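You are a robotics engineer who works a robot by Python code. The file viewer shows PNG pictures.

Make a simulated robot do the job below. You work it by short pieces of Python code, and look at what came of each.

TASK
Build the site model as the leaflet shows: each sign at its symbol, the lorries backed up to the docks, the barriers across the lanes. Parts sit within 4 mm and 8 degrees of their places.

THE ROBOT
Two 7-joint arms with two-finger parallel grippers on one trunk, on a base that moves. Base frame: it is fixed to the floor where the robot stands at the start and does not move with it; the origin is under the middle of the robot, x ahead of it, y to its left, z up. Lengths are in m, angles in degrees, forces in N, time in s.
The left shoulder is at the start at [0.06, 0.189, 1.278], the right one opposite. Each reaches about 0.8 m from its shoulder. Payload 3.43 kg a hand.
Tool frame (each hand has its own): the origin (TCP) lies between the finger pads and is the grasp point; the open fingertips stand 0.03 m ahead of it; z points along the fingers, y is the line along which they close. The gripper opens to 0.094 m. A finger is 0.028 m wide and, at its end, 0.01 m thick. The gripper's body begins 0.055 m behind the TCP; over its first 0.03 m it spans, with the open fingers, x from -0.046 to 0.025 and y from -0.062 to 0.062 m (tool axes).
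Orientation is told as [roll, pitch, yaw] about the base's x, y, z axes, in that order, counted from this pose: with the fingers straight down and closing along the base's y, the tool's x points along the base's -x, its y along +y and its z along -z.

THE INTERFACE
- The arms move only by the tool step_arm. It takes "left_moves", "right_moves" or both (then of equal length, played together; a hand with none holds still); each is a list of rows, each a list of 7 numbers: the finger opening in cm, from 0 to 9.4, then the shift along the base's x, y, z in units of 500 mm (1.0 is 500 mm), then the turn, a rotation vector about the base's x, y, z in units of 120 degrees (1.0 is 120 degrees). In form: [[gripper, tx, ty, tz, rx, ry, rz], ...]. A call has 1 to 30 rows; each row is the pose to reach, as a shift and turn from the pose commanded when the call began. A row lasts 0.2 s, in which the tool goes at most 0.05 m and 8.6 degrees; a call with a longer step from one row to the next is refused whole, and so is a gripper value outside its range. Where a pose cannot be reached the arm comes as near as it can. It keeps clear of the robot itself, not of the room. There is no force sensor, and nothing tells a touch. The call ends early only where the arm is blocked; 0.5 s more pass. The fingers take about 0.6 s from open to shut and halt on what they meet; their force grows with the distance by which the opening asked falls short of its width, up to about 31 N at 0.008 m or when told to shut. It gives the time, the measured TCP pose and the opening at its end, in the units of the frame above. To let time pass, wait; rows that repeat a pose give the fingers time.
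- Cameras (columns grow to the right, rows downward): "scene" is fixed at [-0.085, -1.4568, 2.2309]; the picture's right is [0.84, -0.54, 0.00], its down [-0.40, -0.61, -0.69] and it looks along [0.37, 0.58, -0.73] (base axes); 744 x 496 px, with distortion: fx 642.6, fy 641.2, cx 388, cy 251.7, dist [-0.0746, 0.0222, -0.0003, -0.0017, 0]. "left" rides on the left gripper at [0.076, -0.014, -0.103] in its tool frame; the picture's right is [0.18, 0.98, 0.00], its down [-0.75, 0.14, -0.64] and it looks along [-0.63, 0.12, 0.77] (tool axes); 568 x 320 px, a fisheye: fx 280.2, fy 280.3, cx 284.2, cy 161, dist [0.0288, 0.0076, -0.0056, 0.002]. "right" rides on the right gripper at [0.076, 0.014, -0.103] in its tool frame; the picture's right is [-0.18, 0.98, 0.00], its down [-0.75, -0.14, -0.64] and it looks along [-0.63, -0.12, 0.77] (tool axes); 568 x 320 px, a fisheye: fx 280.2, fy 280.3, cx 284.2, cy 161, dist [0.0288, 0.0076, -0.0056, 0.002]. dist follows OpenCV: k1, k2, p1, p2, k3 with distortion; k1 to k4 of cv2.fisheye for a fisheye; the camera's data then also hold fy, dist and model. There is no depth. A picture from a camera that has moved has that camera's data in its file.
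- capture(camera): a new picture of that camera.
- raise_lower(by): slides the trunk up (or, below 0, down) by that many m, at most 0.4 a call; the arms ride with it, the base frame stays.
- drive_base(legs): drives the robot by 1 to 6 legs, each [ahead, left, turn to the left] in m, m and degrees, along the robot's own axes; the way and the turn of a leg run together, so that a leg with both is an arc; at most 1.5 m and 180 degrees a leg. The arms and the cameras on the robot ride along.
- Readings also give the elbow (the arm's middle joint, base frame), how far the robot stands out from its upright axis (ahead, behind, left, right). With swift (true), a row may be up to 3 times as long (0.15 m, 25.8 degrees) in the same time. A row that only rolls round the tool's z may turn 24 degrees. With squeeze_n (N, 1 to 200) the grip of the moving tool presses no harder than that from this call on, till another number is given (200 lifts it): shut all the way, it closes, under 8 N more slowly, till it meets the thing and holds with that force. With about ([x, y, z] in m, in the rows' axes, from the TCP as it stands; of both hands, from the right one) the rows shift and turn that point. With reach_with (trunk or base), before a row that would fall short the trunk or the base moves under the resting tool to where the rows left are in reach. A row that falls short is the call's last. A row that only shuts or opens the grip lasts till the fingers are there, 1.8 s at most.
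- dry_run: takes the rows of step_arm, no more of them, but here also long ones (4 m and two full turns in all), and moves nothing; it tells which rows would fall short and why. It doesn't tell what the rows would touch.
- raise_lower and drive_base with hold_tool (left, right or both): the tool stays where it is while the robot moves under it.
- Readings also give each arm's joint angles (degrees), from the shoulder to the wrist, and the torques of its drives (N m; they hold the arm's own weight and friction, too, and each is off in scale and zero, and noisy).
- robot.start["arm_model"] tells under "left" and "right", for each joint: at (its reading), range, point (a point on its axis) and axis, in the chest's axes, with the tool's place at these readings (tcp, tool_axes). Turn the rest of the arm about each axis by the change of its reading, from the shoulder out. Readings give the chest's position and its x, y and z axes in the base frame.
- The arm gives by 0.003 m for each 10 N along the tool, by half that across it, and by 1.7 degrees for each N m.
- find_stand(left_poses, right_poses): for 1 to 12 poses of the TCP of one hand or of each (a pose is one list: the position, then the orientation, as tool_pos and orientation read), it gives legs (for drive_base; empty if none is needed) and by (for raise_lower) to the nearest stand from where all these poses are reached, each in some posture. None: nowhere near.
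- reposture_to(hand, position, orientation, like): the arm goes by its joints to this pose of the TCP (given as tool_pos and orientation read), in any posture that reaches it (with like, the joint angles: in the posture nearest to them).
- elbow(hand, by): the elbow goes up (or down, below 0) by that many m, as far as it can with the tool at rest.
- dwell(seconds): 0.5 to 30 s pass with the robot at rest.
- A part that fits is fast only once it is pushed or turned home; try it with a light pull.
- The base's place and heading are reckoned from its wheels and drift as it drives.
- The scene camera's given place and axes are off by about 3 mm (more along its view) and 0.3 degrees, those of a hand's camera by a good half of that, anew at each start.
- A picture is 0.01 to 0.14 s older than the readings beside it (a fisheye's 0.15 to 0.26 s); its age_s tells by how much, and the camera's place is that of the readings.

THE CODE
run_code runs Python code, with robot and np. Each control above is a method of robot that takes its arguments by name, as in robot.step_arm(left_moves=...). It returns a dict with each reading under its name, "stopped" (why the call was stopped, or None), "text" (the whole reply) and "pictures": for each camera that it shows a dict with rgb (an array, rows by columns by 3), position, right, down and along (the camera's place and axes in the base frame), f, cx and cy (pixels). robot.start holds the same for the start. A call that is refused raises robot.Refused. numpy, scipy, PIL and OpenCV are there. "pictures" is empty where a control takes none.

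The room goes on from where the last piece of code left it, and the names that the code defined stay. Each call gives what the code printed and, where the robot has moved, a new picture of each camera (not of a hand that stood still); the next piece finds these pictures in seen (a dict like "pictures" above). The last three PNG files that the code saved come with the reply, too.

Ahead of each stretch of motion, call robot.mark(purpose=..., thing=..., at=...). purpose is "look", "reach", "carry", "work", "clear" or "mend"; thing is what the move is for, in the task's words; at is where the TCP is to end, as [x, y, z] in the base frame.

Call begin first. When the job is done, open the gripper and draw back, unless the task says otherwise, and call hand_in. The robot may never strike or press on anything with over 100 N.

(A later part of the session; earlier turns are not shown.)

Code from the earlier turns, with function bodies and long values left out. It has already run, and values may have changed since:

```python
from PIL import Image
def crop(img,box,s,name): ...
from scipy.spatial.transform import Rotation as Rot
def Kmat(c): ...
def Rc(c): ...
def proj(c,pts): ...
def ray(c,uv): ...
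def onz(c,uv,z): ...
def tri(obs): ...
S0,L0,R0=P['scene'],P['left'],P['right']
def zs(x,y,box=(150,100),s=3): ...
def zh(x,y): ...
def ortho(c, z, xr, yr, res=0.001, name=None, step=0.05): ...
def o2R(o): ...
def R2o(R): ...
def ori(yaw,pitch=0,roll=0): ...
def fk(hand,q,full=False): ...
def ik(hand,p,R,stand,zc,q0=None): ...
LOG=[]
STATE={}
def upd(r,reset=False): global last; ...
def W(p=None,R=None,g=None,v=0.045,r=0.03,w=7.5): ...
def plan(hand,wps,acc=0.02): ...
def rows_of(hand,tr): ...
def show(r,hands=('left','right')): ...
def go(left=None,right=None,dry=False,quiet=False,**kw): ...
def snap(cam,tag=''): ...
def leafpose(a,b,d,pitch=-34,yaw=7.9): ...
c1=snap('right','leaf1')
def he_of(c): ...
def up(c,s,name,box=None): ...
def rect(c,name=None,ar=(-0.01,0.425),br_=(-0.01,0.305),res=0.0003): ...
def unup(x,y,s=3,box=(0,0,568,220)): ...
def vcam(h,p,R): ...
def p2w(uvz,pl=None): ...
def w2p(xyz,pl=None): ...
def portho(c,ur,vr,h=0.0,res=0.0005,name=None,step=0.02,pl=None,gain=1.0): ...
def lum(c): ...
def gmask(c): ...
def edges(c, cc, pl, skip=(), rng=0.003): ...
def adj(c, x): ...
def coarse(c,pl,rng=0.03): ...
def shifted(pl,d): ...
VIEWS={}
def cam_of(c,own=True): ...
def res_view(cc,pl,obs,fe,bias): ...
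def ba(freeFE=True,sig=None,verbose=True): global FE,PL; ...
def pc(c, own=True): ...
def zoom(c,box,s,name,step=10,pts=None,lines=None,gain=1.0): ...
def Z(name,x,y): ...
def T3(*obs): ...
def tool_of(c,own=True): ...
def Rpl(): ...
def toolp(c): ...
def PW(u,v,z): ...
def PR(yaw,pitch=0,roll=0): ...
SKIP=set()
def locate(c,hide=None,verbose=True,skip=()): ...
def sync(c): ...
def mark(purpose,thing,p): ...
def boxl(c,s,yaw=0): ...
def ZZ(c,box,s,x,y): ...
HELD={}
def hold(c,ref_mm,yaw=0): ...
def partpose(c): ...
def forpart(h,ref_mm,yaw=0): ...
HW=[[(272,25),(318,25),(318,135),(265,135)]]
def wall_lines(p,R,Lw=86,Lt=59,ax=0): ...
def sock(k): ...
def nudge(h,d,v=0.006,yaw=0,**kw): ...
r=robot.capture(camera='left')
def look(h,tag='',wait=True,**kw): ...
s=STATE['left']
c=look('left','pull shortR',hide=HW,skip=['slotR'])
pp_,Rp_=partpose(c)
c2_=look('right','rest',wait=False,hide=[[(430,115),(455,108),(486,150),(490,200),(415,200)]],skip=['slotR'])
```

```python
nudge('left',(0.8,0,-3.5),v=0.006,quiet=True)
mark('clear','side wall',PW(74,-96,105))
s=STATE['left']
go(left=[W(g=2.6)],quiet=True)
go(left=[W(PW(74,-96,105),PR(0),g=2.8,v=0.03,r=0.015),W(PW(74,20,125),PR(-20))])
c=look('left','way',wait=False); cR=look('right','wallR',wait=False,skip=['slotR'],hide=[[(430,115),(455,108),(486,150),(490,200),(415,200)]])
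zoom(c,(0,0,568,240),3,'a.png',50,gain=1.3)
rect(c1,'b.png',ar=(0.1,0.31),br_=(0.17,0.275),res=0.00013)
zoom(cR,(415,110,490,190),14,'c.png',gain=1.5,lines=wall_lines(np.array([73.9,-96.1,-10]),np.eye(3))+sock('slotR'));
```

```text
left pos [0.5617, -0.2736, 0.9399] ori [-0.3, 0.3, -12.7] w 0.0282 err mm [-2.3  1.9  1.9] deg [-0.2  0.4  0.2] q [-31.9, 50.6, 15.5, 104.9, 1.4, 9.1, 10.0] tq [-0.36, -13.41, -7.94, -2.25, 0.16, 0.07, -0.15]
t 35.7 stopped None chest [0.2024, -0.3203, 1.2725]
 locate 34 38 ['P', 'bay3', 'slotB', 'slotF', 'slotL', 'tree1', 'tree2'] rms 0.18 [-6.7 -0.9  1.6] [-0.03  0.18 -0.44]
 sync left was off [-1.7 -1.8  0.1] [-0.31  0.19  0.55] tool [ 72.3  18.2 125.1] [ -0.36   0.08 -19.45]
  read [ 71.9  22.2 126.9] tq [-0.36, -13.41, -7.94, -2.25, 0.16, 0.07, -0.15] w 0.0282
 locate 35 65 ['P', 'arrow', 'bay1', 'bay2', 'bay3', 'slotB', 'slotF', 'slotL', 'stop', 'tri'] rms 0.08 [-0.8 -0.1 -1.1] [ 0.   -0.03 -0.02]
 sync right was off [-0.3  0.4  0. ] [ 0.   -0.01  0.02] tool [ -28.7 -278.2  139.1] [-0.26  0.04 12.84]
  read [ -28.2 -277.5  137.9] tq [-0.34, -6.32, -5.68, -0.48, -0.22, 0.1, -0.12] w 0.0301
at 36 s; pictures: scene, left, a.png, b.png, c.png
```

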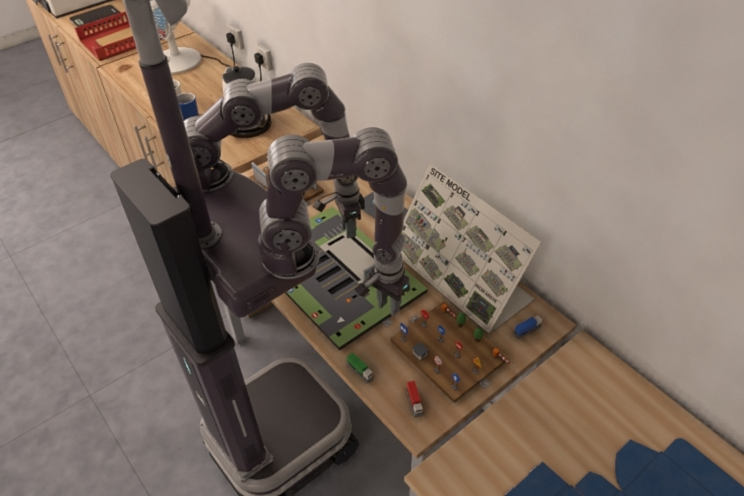

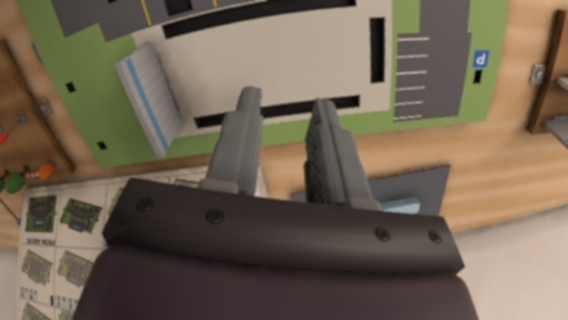

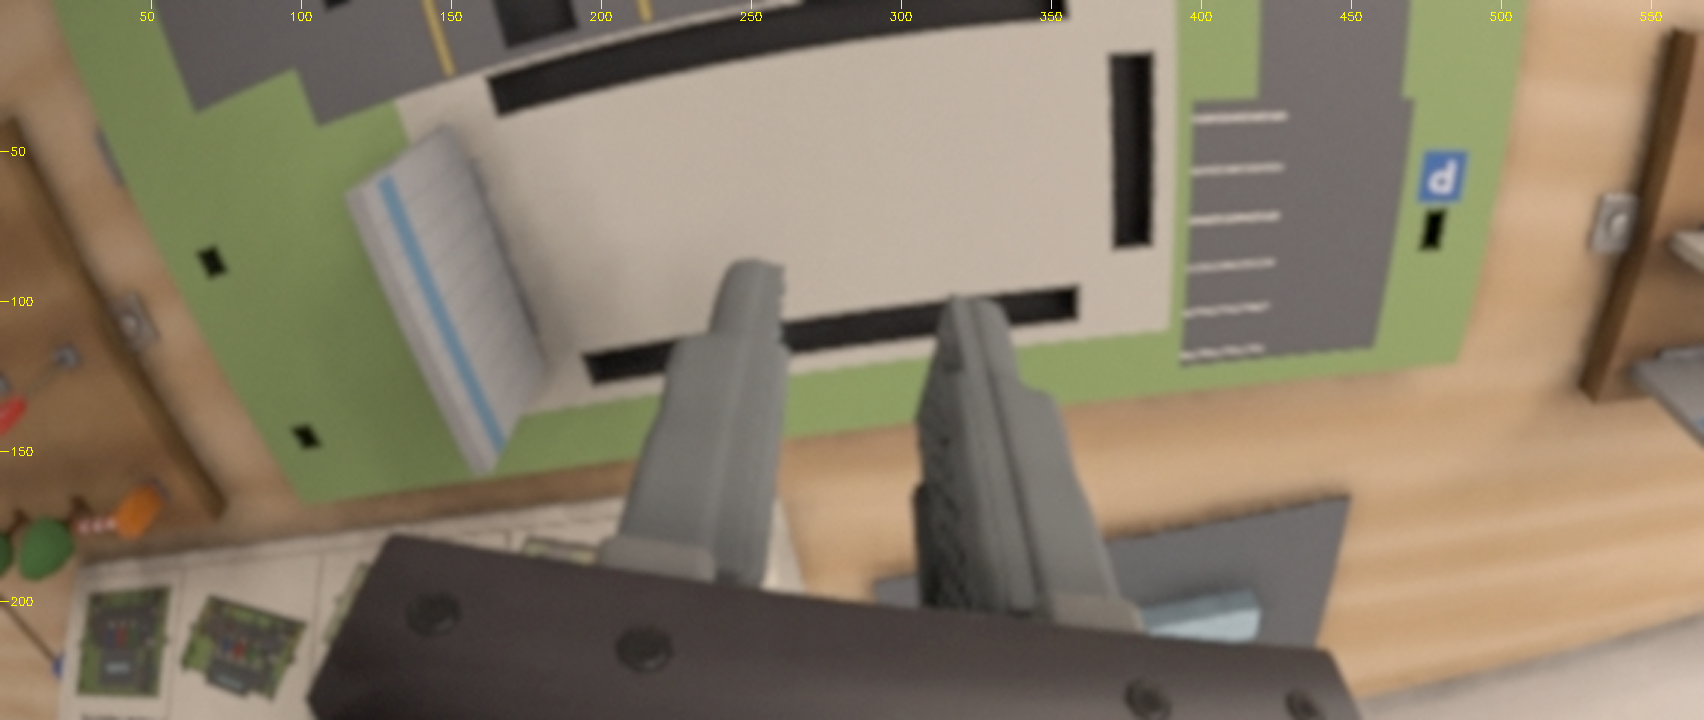

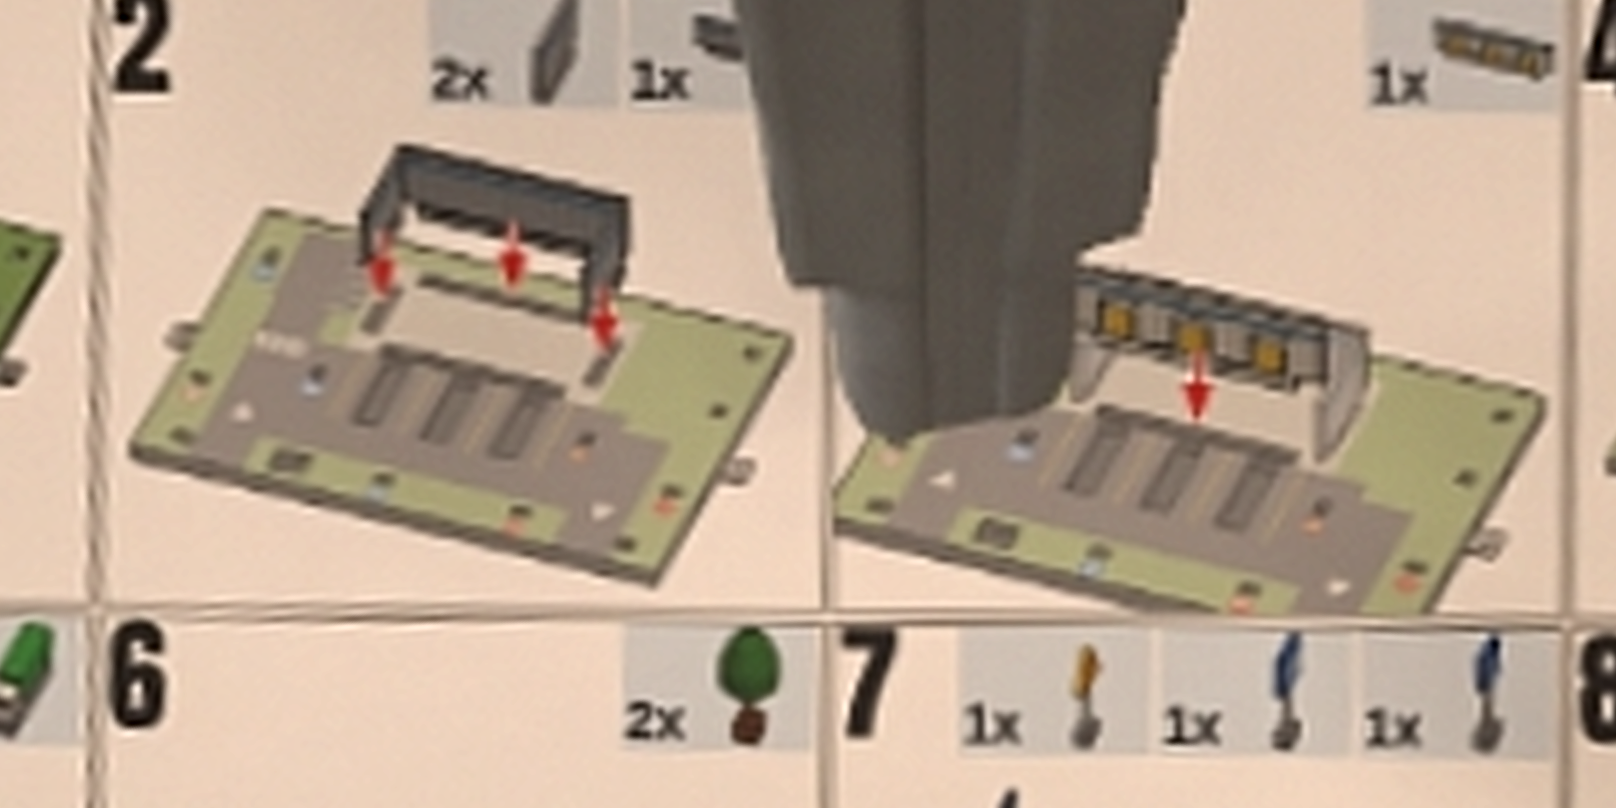

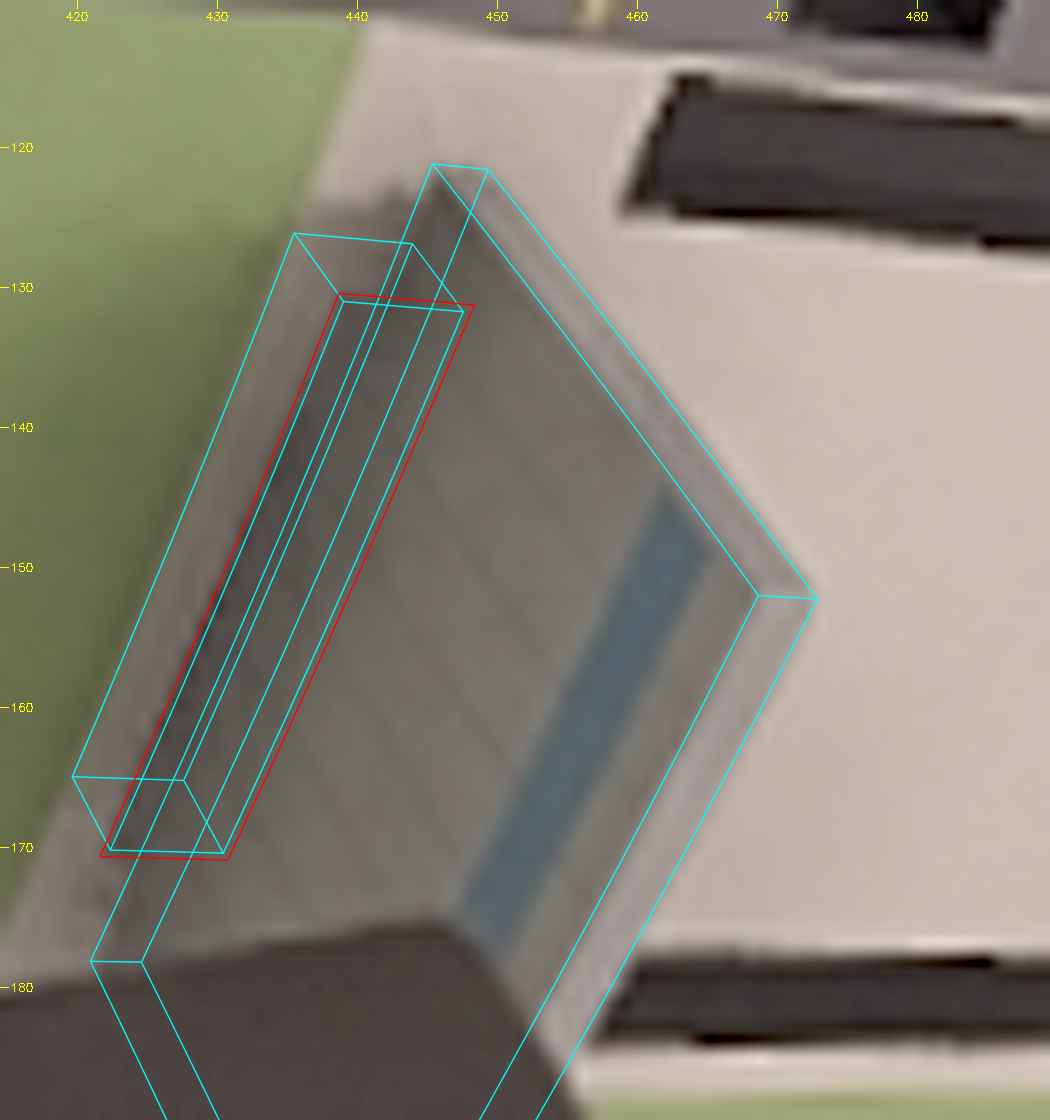

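```python
VIEWS[34]['x']*=0; VIEWS[34]['obs']=[]; sync(LOG[34]); SKIP.add('slotR')
print('cabinet edge'); 
print(onz(pc(S0),zs(510,80),0.06),onz(pc(S0),zs(510,80),0.09))
for z in (0.04,0.06,0.08,0.1): print(z,onz(pc(L0),[zh(1192,157),zh(1100,400)],z)[:,1],onz(pc(S0),[zs(510,80),zs(240,200)],z)[:,1])
mark('reach','side wall',PW(48.6,492.2,54))
go(left=[W(PW(55,380,125),PR(-85),r=0.06),W(PW(48.6,492.2,120),PR(-90),r=0.02),W(PW(48.6,492.2,97),PR(-90),v=0.02)])
cA=look('left','pre shortL')
zoom(cA,(200,0,400,190),6,'a.png',lines=boxl((48.6,492.2,28.3),(5.5,86,55)));
```

```text
sync left was off [0.6 6.3 1.7] [ 0.15  0.01 -0.45] tool [ 72.9  24.6 126.8] [ -0.22   0.13 -19.91]
cabinet edge
[[0.343 0.548 0.06 ]] [[0.3198 0.512  0.09  ]]
0.04 [0.585  0.5926] [0.5719 0.5815]
0.06 [0.5684 0.5757] [0.548  0.5574]
0.08 [0.5519 0.5587] [0.524  0.5333]
0.1 [0.5354 0.5417] [0.5001 0.5093]
left pos [0.4807, 0.188, 0.9117] ori [0.5, 0.3, -83.0] w 0.0282 err mm [ 0.2 -1.9  1.7] deg [ 0.4 -0.5 -0.1] q [44.1, 67.4, -5.0, 105.3, 1.3, 11.6, -136.0] tq [-0.09, -15.41, -7.71, -1.74, 0.04, -0.11, -0.06]
t 39.7 stopped None chest [0.2012, -0.317, 1.2709]
 sync left was off [ 1.2 -0.5  2.1] [ 0.13 -0.44 -0.01] tool [ 49.8 491.7  99.1] [  0.44   0.13 -90.  ]
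  read [ 48.  489.4  98.3] tq [0.12, -15.49, -7.7, -1.7, 0.08, -0.03, -0.12] w 0.0282
at 40 s; pictures: scene, left, a.png
```

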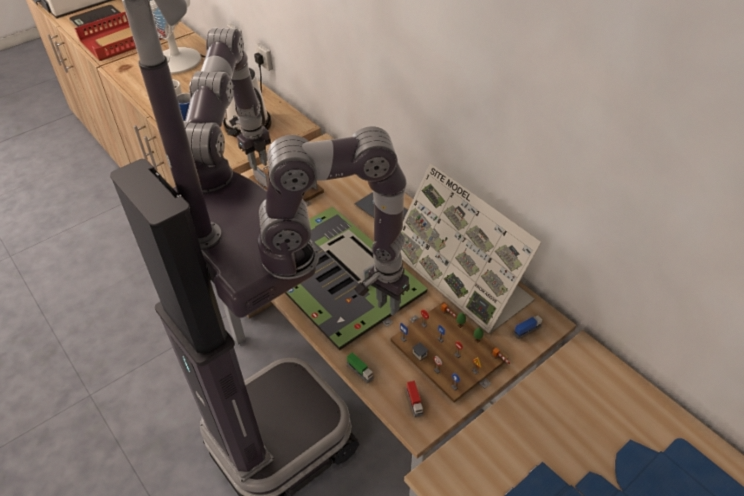

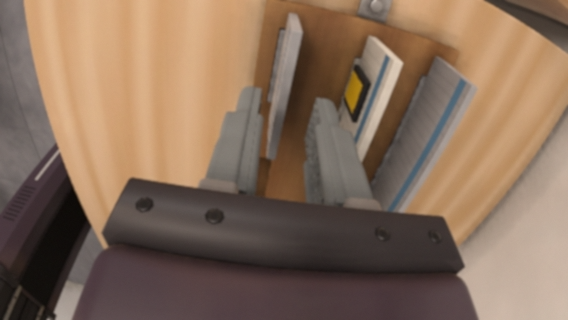

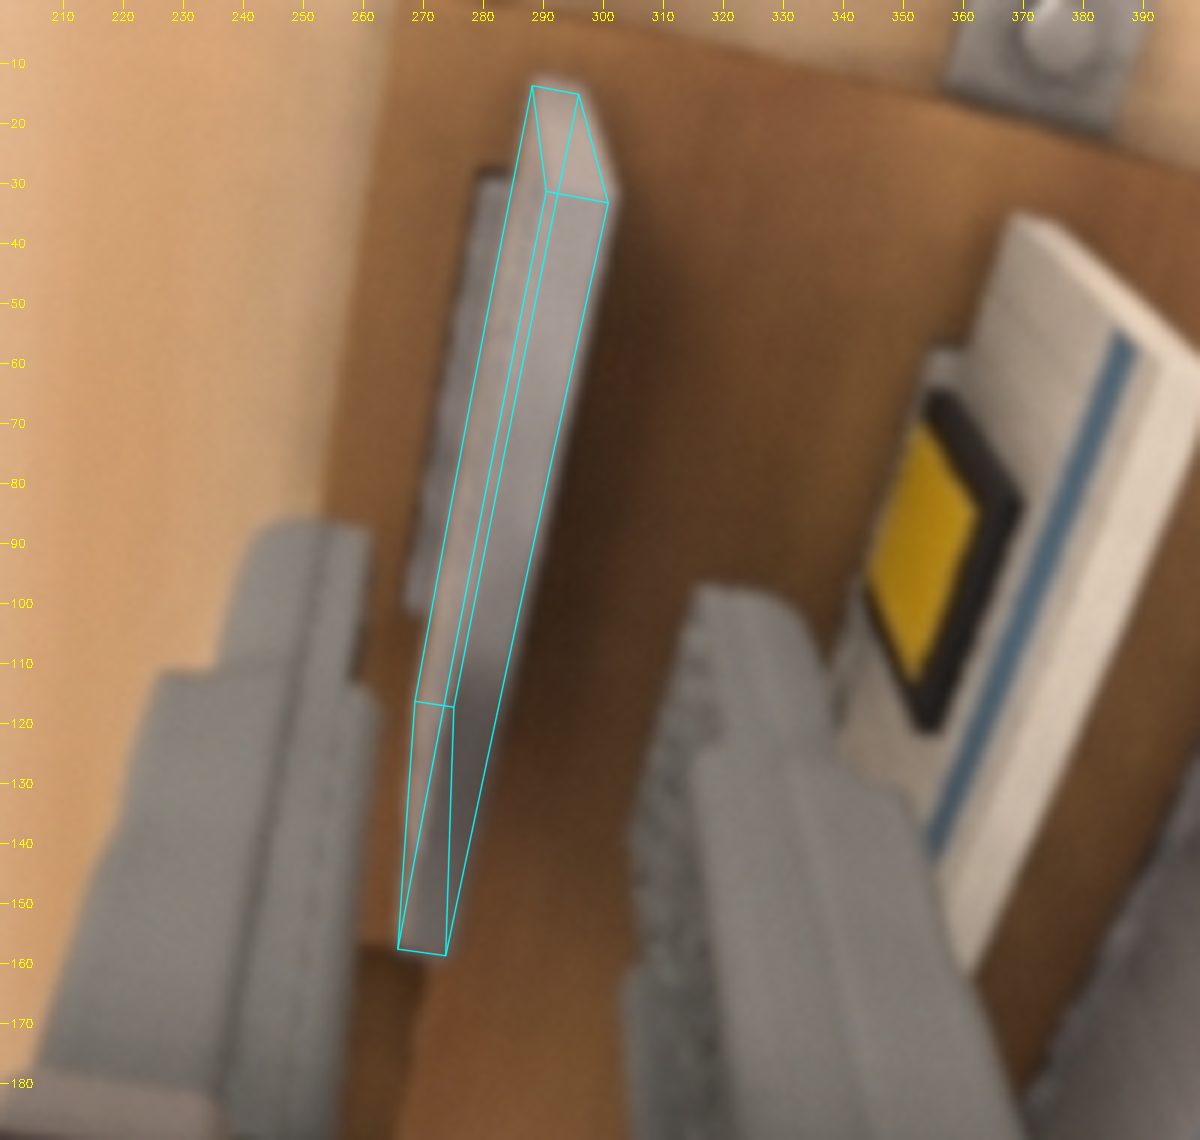

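```python
cRack2=cA
go(left=[W(PW(48.9,492.6,53.5),PR(-90),g=2.2,v=0.025)],quiet=True)
go(left=[W(g=0.0)],quiet=True)
cG=snap('left','grip shortL'); print(last['left_width'],toolp(cG)[0]*1000)
mark('carry','side wall',PW(74,98,52))
go(left=[W(PW(49,492.6,95),PR(-90),v=0.02,r=0.015),W(PW(52,300,100),PR(-88)),W(PW(74,98,95),PR(0),r=0.02),W(PW(74,98,68),PR(0),v=0.015)])
cH=look('left','hover shortL',hide=HW,skip=['slotL']); 
HR=[[(430,115),(455,108),(486,150),(490,200),(415,200)]]
cH2=look('right','hover shortL',wait=False,skip=['slotL','P'],hide=HR+[[(515,135),(568,135),(568,200),(505,200)]])
pp_,Rp_=partpose(cH)
zoom(cH,(265,15,325,100),14,'a.png',gain=1.5,lines=wall_lines(pp_,Rp_)+sock('slotL')); zoom(cH2,(505,120,568,200),14,'b.png',gain=1.5,lines=wall_lines(pp_,Rp_)+sock('slotL'));
Image.fromarray(np.hstack([zoom(x,(270,15,320,100),12,None,gain=1.5) for x in (LOG[29],cH)])).save('c.png')
```

```text
0.0095 [ 50.1692 491.9579  53.1849]
left pos [0.556, -0.2018, 0.8783] ori [0.0, 0.0, 6.9] w 0.0095 err mm [ 1.6 -3.7 -2.7] deg [ 0.   0.  -0.2] q [-21.3, 58.5, 19.2, 103.1, 5.3, -0.8, 15.3] tq [0.15, -13.51, -6.96, -0.5, 0.13, -0.02, -0.12]
t 49.1 stopped None chest [0.2016, -0.3198, 1.2719]
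 locate 38 27 ['P', 'slotB', 'slotF'] rms 0.13 [-1.  -0.5 -0.4] [ 0.03 -0.   -0.04]
 sync left was off [ 1.3 -5.  -4.1] [ 0.14  0.02 -0.23] tool [75.3 93.  63.9] [ 0.14  0.02 -0.23]
  read [75.  94.2 65.4] tq [0.26, -13.57, -6.55, -0.67, 0.13, 0.04, -0.09] w 0.0095
 locate 39 48 ['bay1', 'bay2', 'bay3', 'slotB', 'slotF', 'stop', 'tri'] rms 0.07 [-1.3 -1.2 -0.4] [ 0.07 -0.04  0.01]
 sync right was off [0.  0.  0.5] [-0.11 -0.01 -0.01] tool [ -28.7 -278.1  139.6] [-0.37  0.05 12.83]
  read [ -27.6 -277.8  138.1] tq [0.0, -6.86, -5.28, -0.48, -0.2, 0.14, -0.15] w 0.0301
 part at [75.43 92.47  1.64] [-0.18  0.03 -0.38]
at 50 s; pictures: scene, left, a.png, b.png, c.png
```

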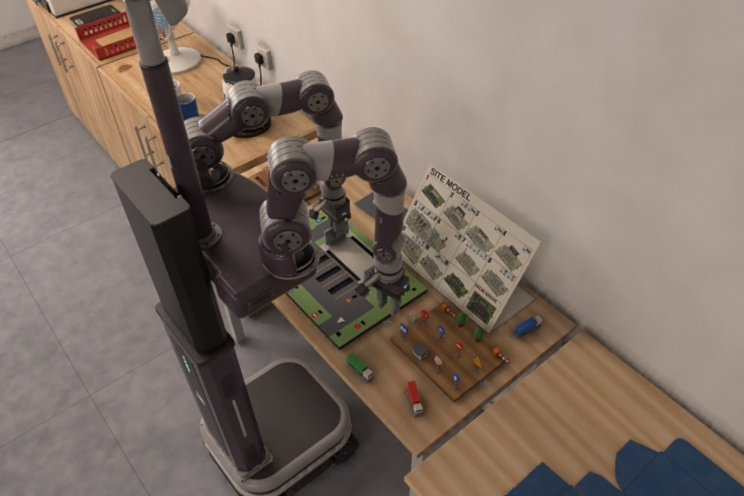

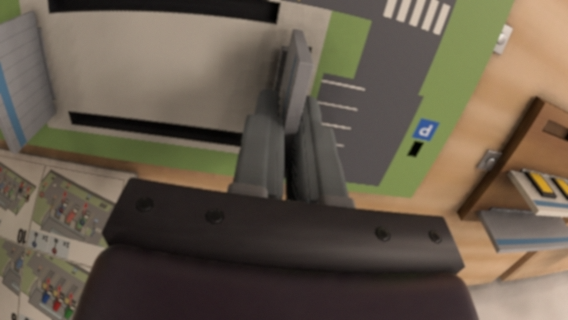

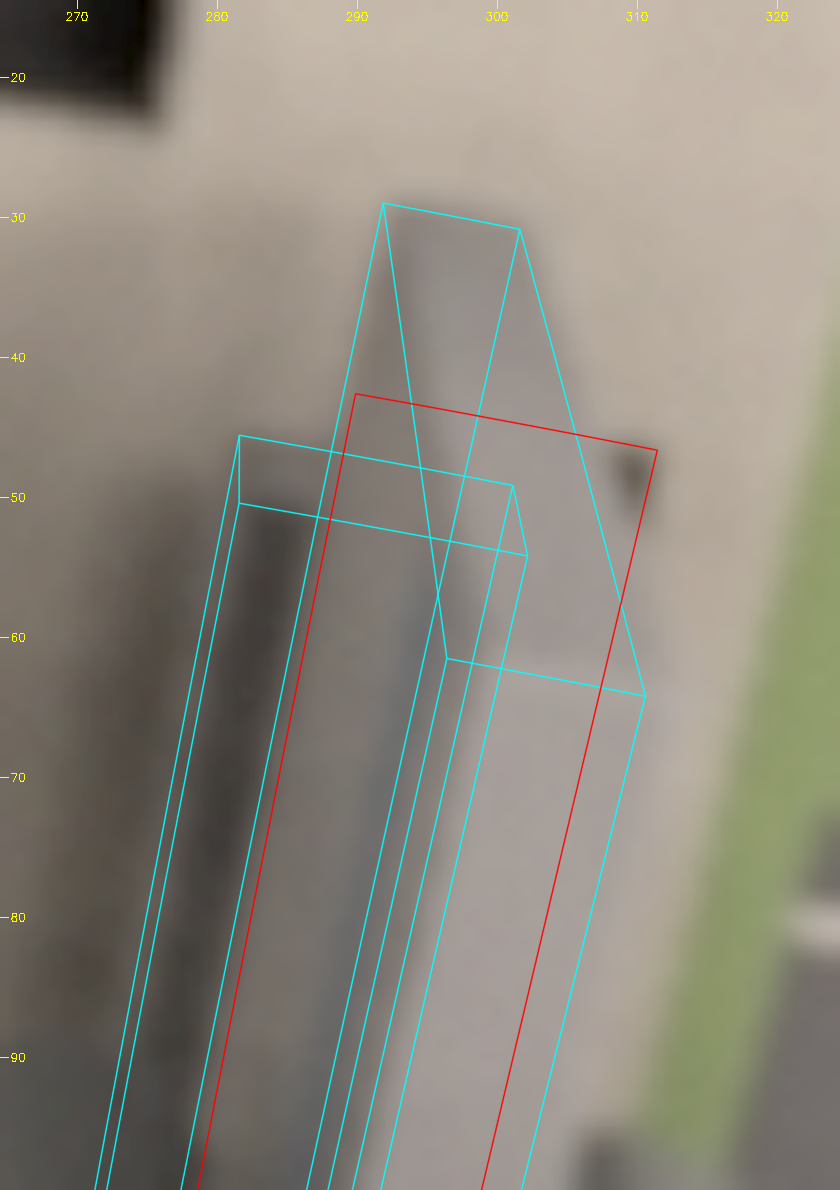

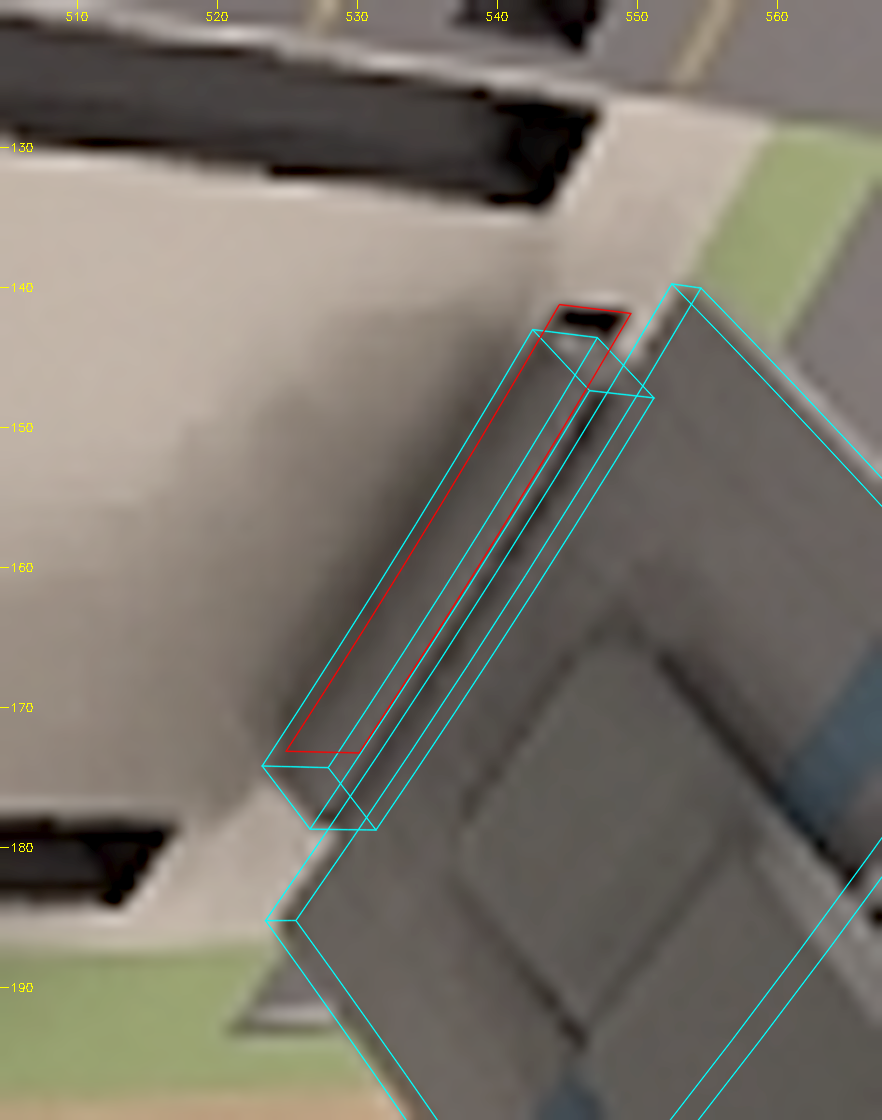

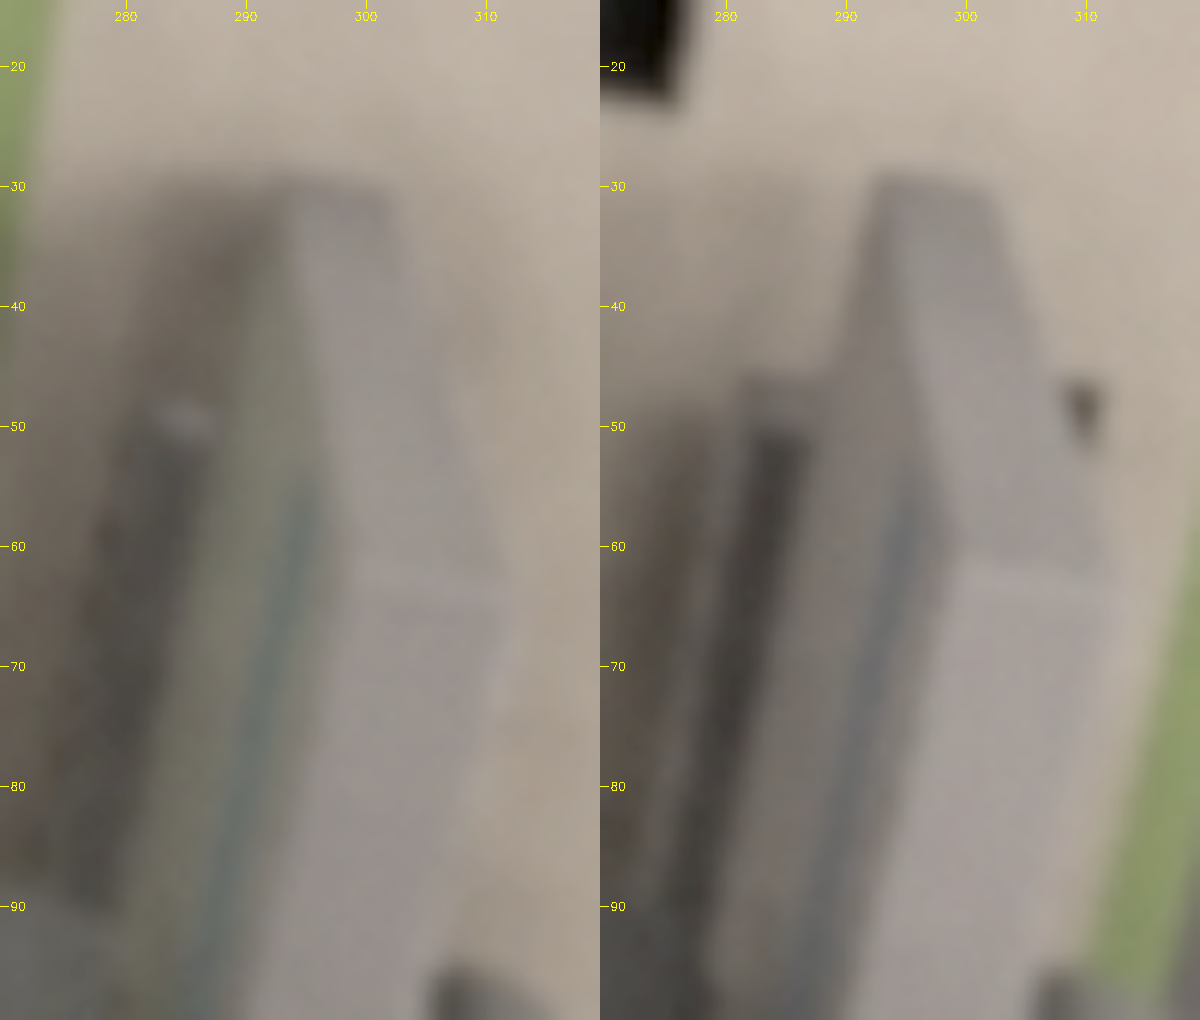

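```python
def toward(h,c,tgt,yaw=0.0,dz=None,v=0.008,gain=1.0,**kw):
    # move the held part from where picture c shows it to tgt (plate mm); only its yaw is corrected
    q,Rq=toolp(c); H=HELD[h]; p=(q+Rq@H['t'])*1000; y=Rot.from_matrix(Rq@H['R']).as_euler('xyz',degrees=True)[2]
    dy=(yaw-y+180)%360-180; Rz=Rot.from_euler('z',dy,degrees=True).as_matrix()
    d=np.array(tgt,float)-(q+Rz@Rq@H['t'])*1000; d[:2]*=gain
    print(' move',np.round(d,2),round(dy,2)); return nudge(h,d,v=v,yaw=dy,quiet=True,**kw)
toward('left',cH,(73.9,98.0,2.0))
c=look('left','near shortL',hide=HW,skip=['slotL']); pp_,Rp_=partpose(c)
zoom(c,(265,15,325,100),14,'a.png',gain=1.5,lines=sock('slotL'));
```

```text
move [-1.53  5.53  0.36] 0.38
 locate 40 28 ['P', 'slotB', 'slotF'] rms 0.12 [-1.7 -0.   1. ] [0.01 0.03 0.04]
 sync left was off [0.5 0.4 0.8] [-0.04  0.06  0.13] tool [74.4 98.9 65. ] [0.1  0.08 0.28]
  read [73.2 99.  66.4] tq [0.08, -13.36, -6.59, -0.57, 0.08, 0.04, -0.1] w 0.0095
 part at [74.38 98.36  2.77] [-0.23  0.09  0.13]
at 51 s; pictures: scene, left, a.png
```

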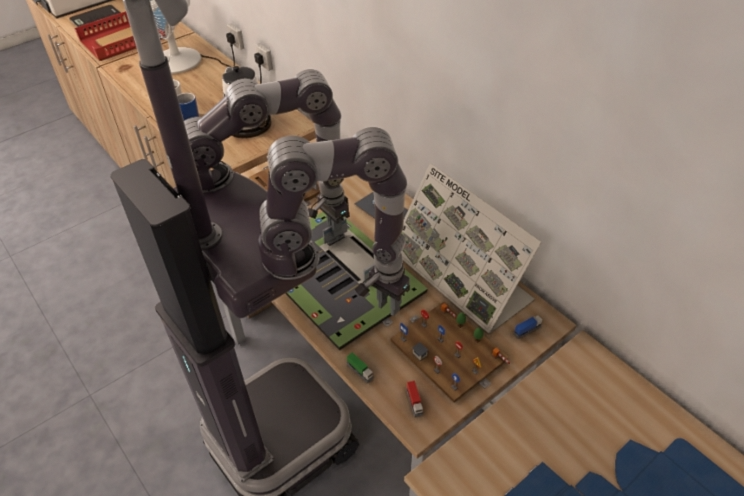

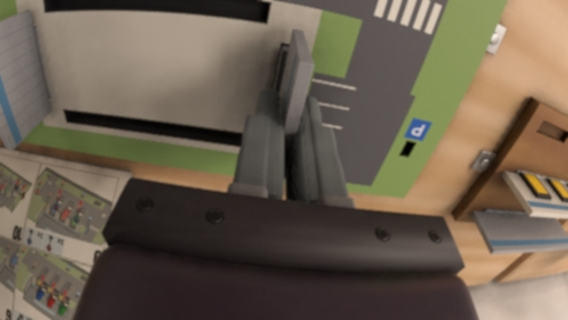

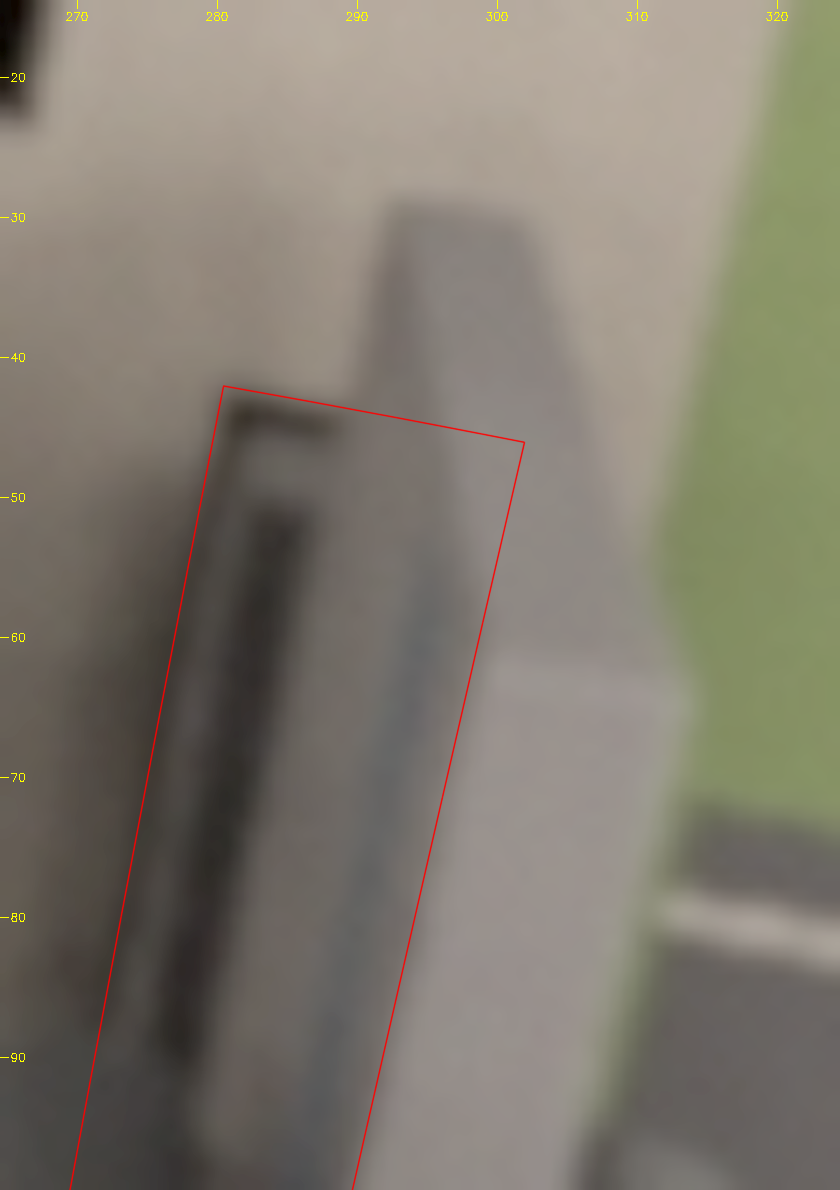

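```python
def zread(h): return w2p(last[h+'_tool_pos'])[0][2]*1000
def insert(h,c,tgt,depth,first=3.5,press=1.5,gain=0.6):
    # tgt: socket centre (u,v); the part goes to -depth
    q,Rq=toolp(c); p=(q+Rq@HELD[h]['t'])*1000; z0=zread(h)
    d=(np.array(tgt)-p[:2])*gain; dz=-(p[2]+first); s=STATE[h]
    go(**{h:[W(s['p']+Rpl()@np.r_[d,-p[2]*0.5]/1000,v=0.004,r=0),W(s['p']+Rpl()@np.r_[d,dz]/1000,v=0.004)]},quiet=True)
    got=zread(h)-z0; print(' went',round(got,1),'of',round(dz,1),last[h+'_joint torques'])
    if got>dz+first*0.6: print(' NOT IN'); return False
    nudge(h,(0,0,-(depth-first+press)),v=0.006,quiet=True); print(' total',round(zread(h)-z0,1),'of',round(-p[2]-depth,1),last[h+'_joint torques']); return True
ok=insert('left',c,(73.9,98.0),10)
c=look('left','seat shortL',hide=HW,skip=['slotL']); pp_,Rp_=partpose(c)
```

```text
went -6.9 of -6.3 [0.77, -14.89, -2.06, -0.83, 0.27, 0.74, -0.06]
 total -13.8 of -12.8 [1.28, -11.63, -4.87, 0.27, 0.25, 0.69, -0.05]
 locate 41 29 ['P', 'slotB', 'slotF'] rms 0.12 [-1.6 -1.7  0.4] [-0.01 -0.06  0.06]
 sync left was off [-0.5  0.6  1.2] [-0.01 -0.23 -0.08] tool [73.5 99.3 51.9] [ 0.09 -0.15  0.21]
  read [ 71.7 100.6  52.6] tq [1.27, -11.93, -4.7, 0.45, 0.14, 0.65, 0.01] w 0.0095
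 part at [ 73.8   98.73 -10.3 ] [-0.24 -0.14  0.05]
at 54 s; pictures: scene, left
```

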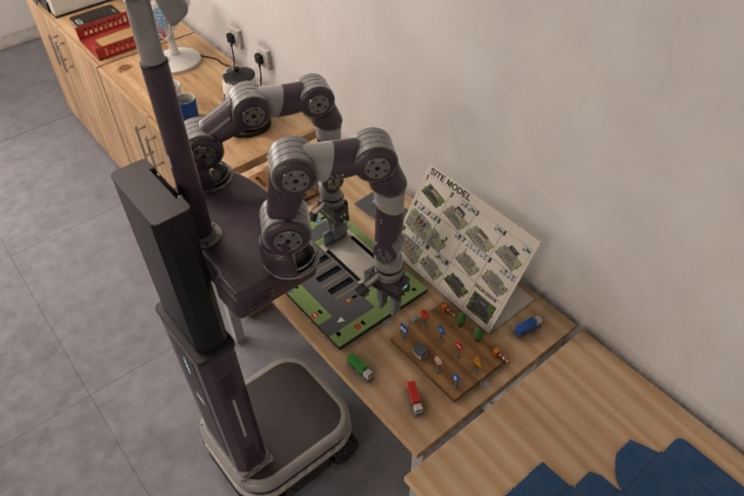

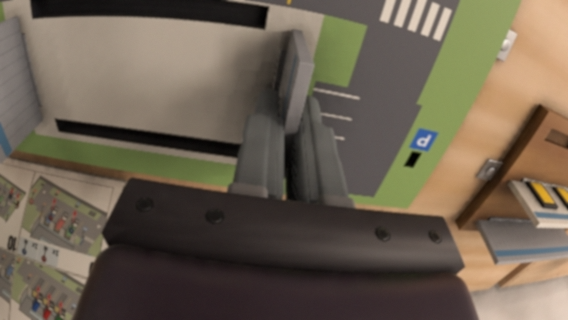

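```python
SKIP.add('slotL')
L_=boxl((168.6,427.4,28.3),(5.5,191,55))+boxl((108.6,427.4,28.3),(5.5,191,55))
zoom(LOG[36],(340,20,490,150),9,'a.png',lines=L_,gain=1.2); zoom(LOG[10],(340,80,470,200),10,'b.png',lines=L_,gain=1.2); zoom(LOG[38],(470,160,568,260),12,'c.png',lines=L_,gain=1.2);
```

```text
at 54 s; pictures: a.png, b.png, c.png
```

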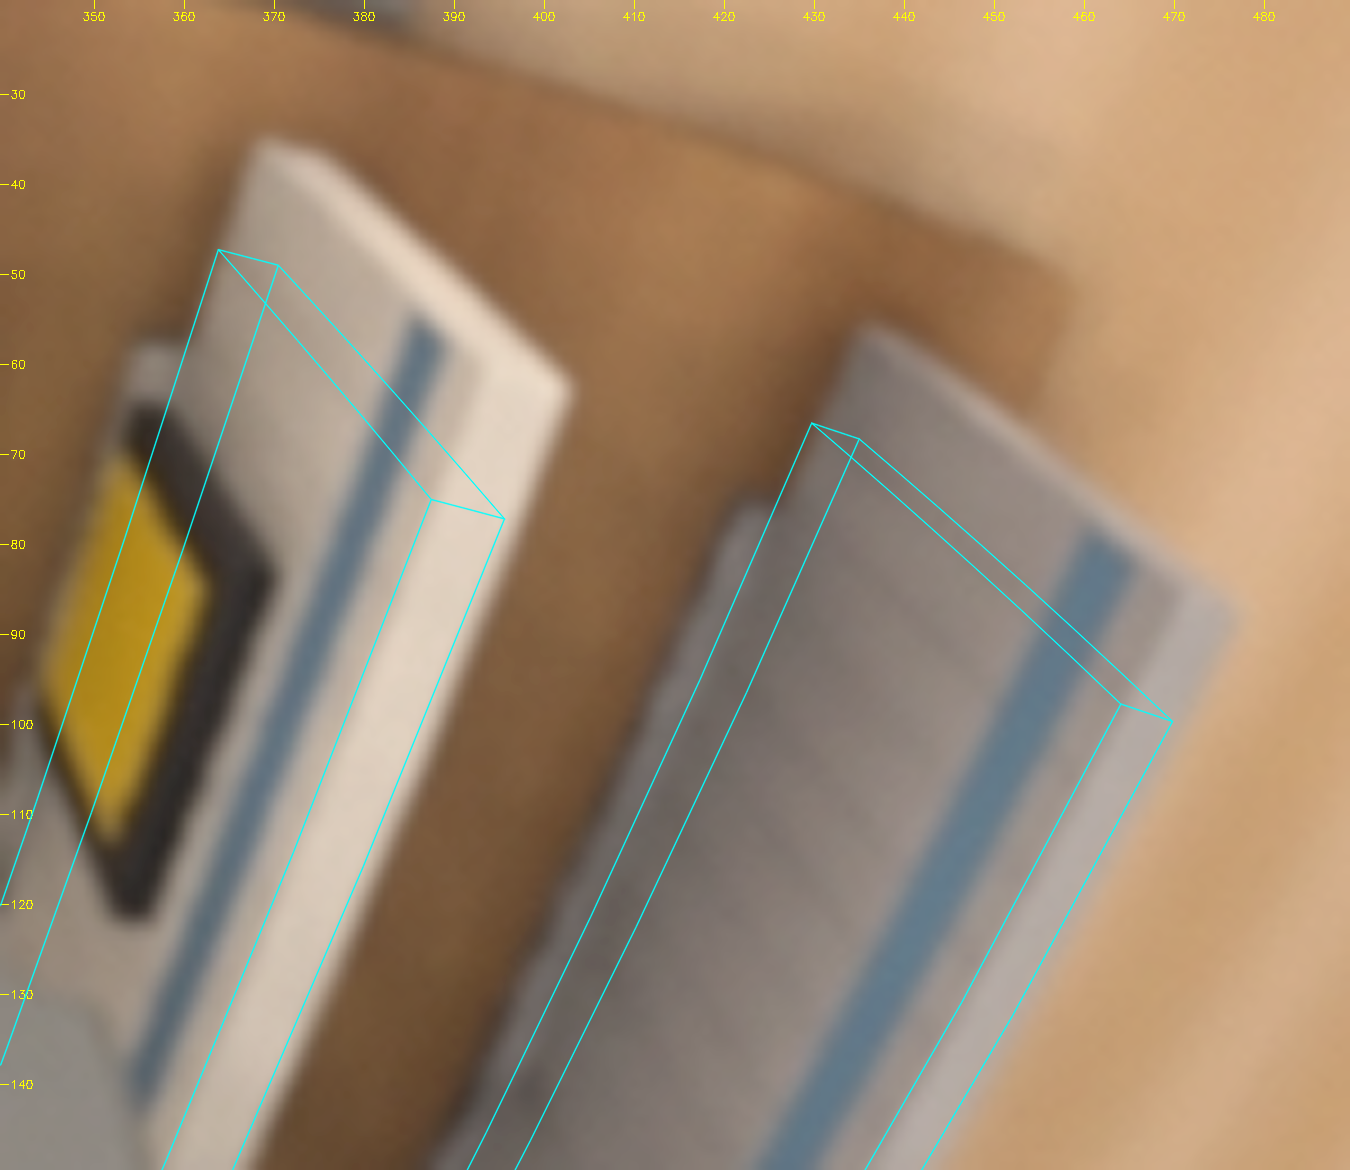

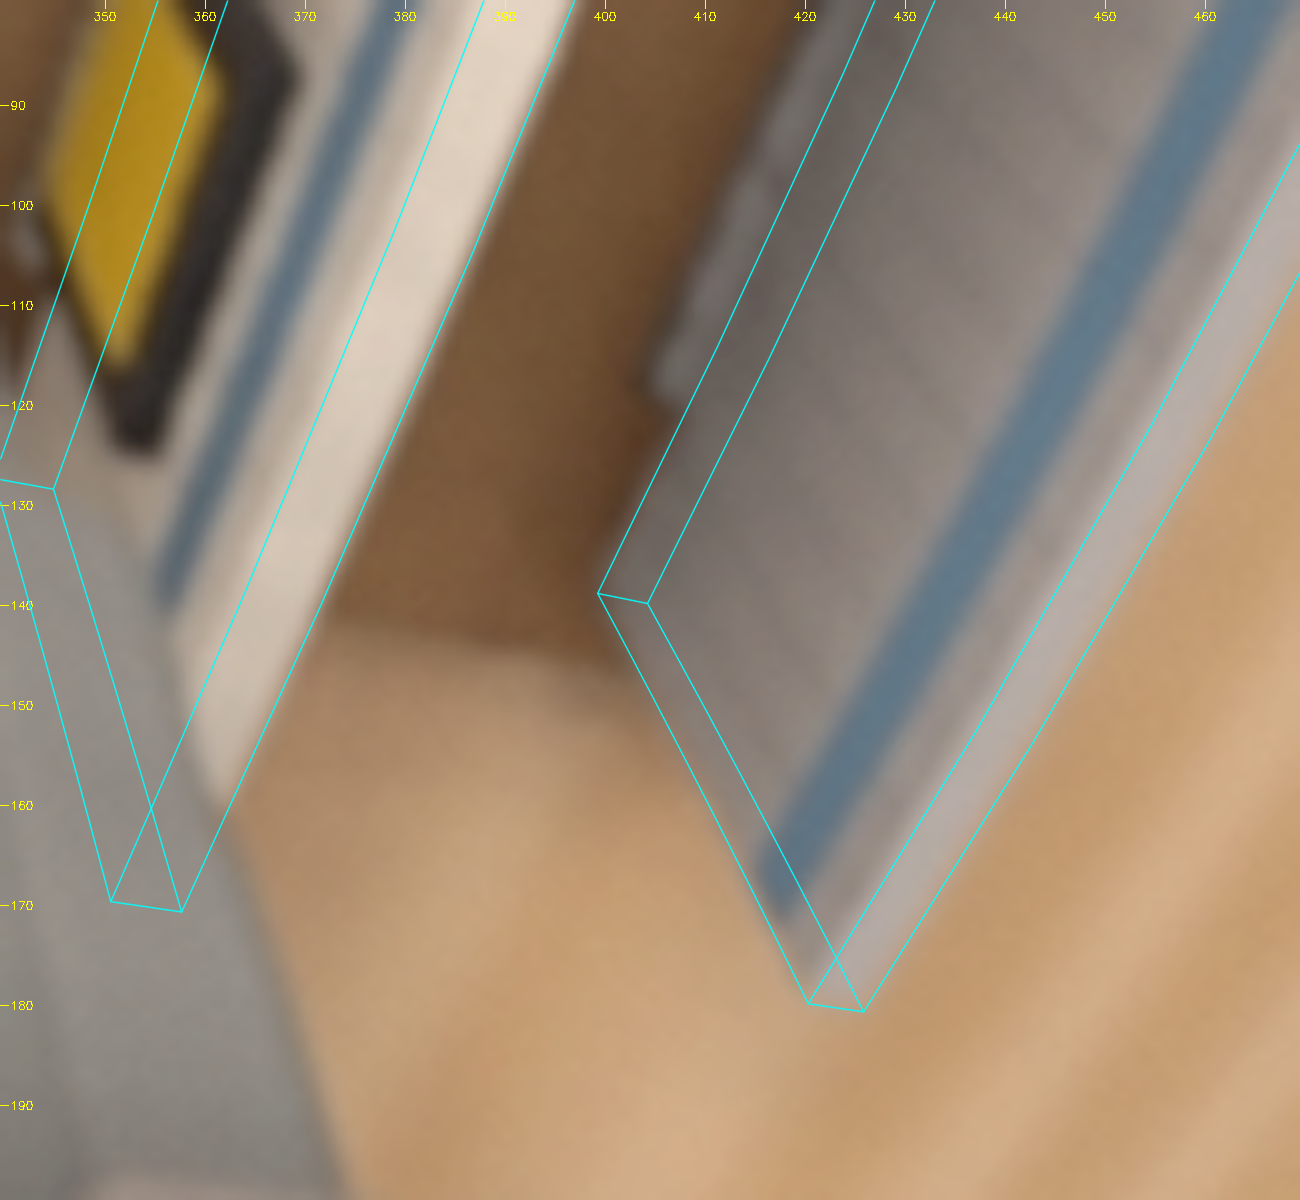

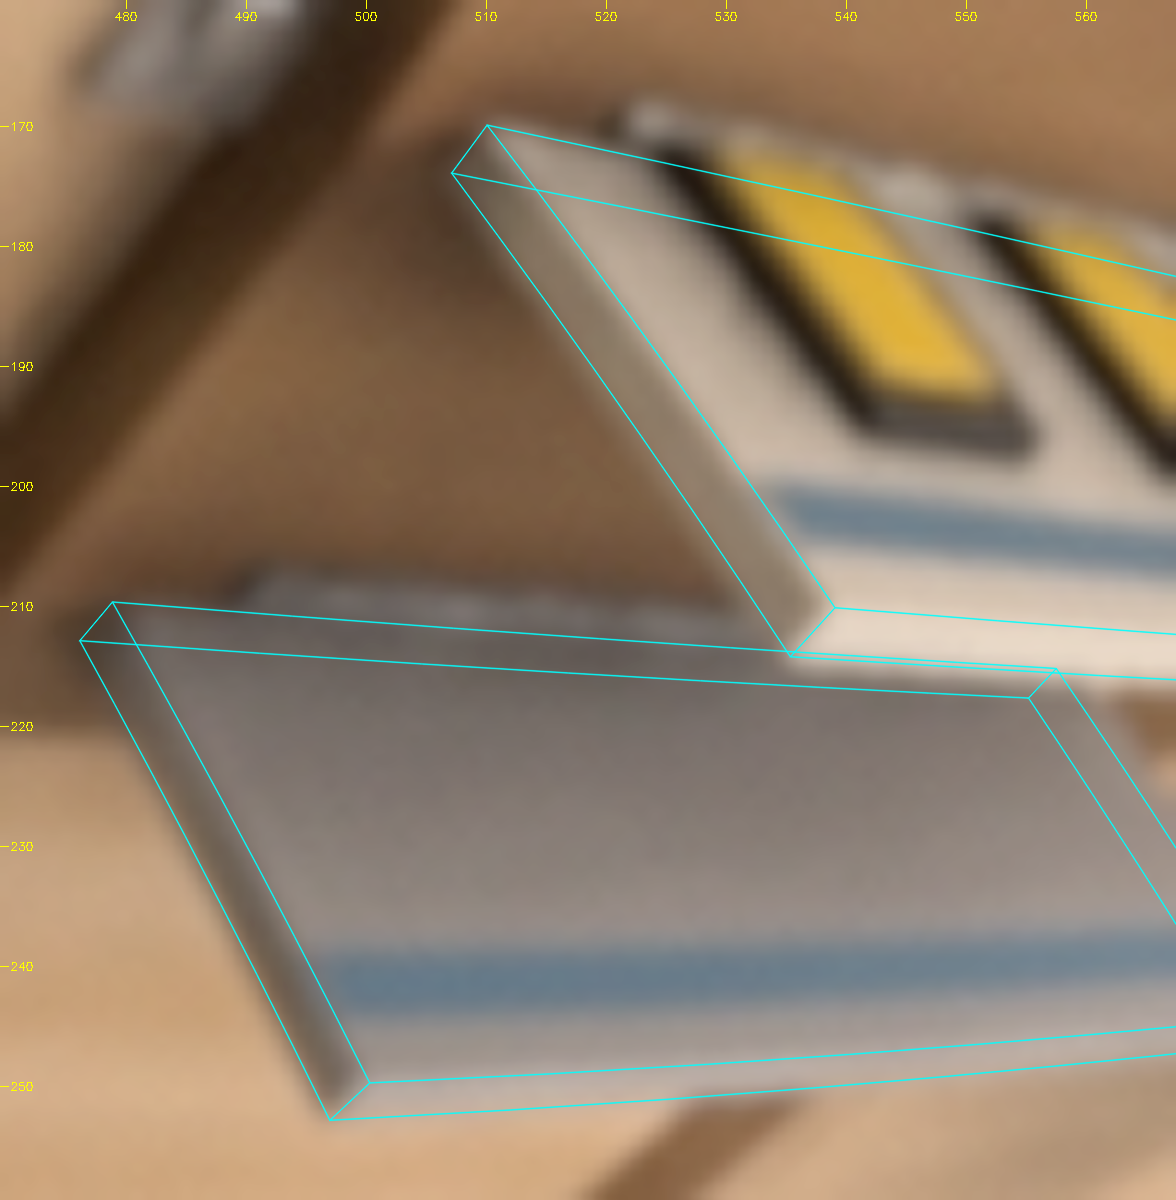

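```python
mark('clear','side wall',PW(74,98,105))
s=STATE['left']; go(left=[W(s['p']+[0,0,0.001],g=2.6)],quiet=True)
mark('reach','back wall',PW(168.8,432.3,54))
go(left=[W(PW(74,98,108),PR(0),g=2.8,v=0.03,r=0.02),W(PW(168.8,432.3,118),PR(-90),r=0.02),W(PW(168.8,432.3,96),PR(-90),v=0.02)])
cA=look('left','pre back')
L_=boxl((168.8,432.3,28.3),(6,200,55))+boxl((108.8,432.3,28.3),(6,200,55))
zoom(cA,(150,0,400,200),6,'a.png',lines=L_);
```

```text
left pos [0.607, 0.1463, 0.9076] ori [-0.3, 0.1, -82.7] w 0.028 err mm [-0.1  1.  -1.4] deg [0.1 0.3 0.2] q [28.4, 67.9, 6.1, 79.9, -0.5, 26.2, -118.2] tq [-0.02, -17.06, -9.04, -2.9, 0.05, -0.02, -0.05]
t 59.8 stopped None chest [0.2006, -0.3194, 1.2708]
 locate 42 5 ['barL', 'gate'] rms 0.02 [ 0.1  0.4 -0.1] [-0.02  0.   -0.03]
 sync left was off [ 0.9  3.4 -1.7] [-0.01  0.34  0.35] tool [169.7 435.7  94.3] [ -0.34  -0.01 -89.65]
  read [168.8 433.3  94.5] tq [0.33, -16.67, -9.1, -3.17, 0.1, 0.0, -0.13] w 0.028
at 60 s; pictures: scene, left, a.png
```

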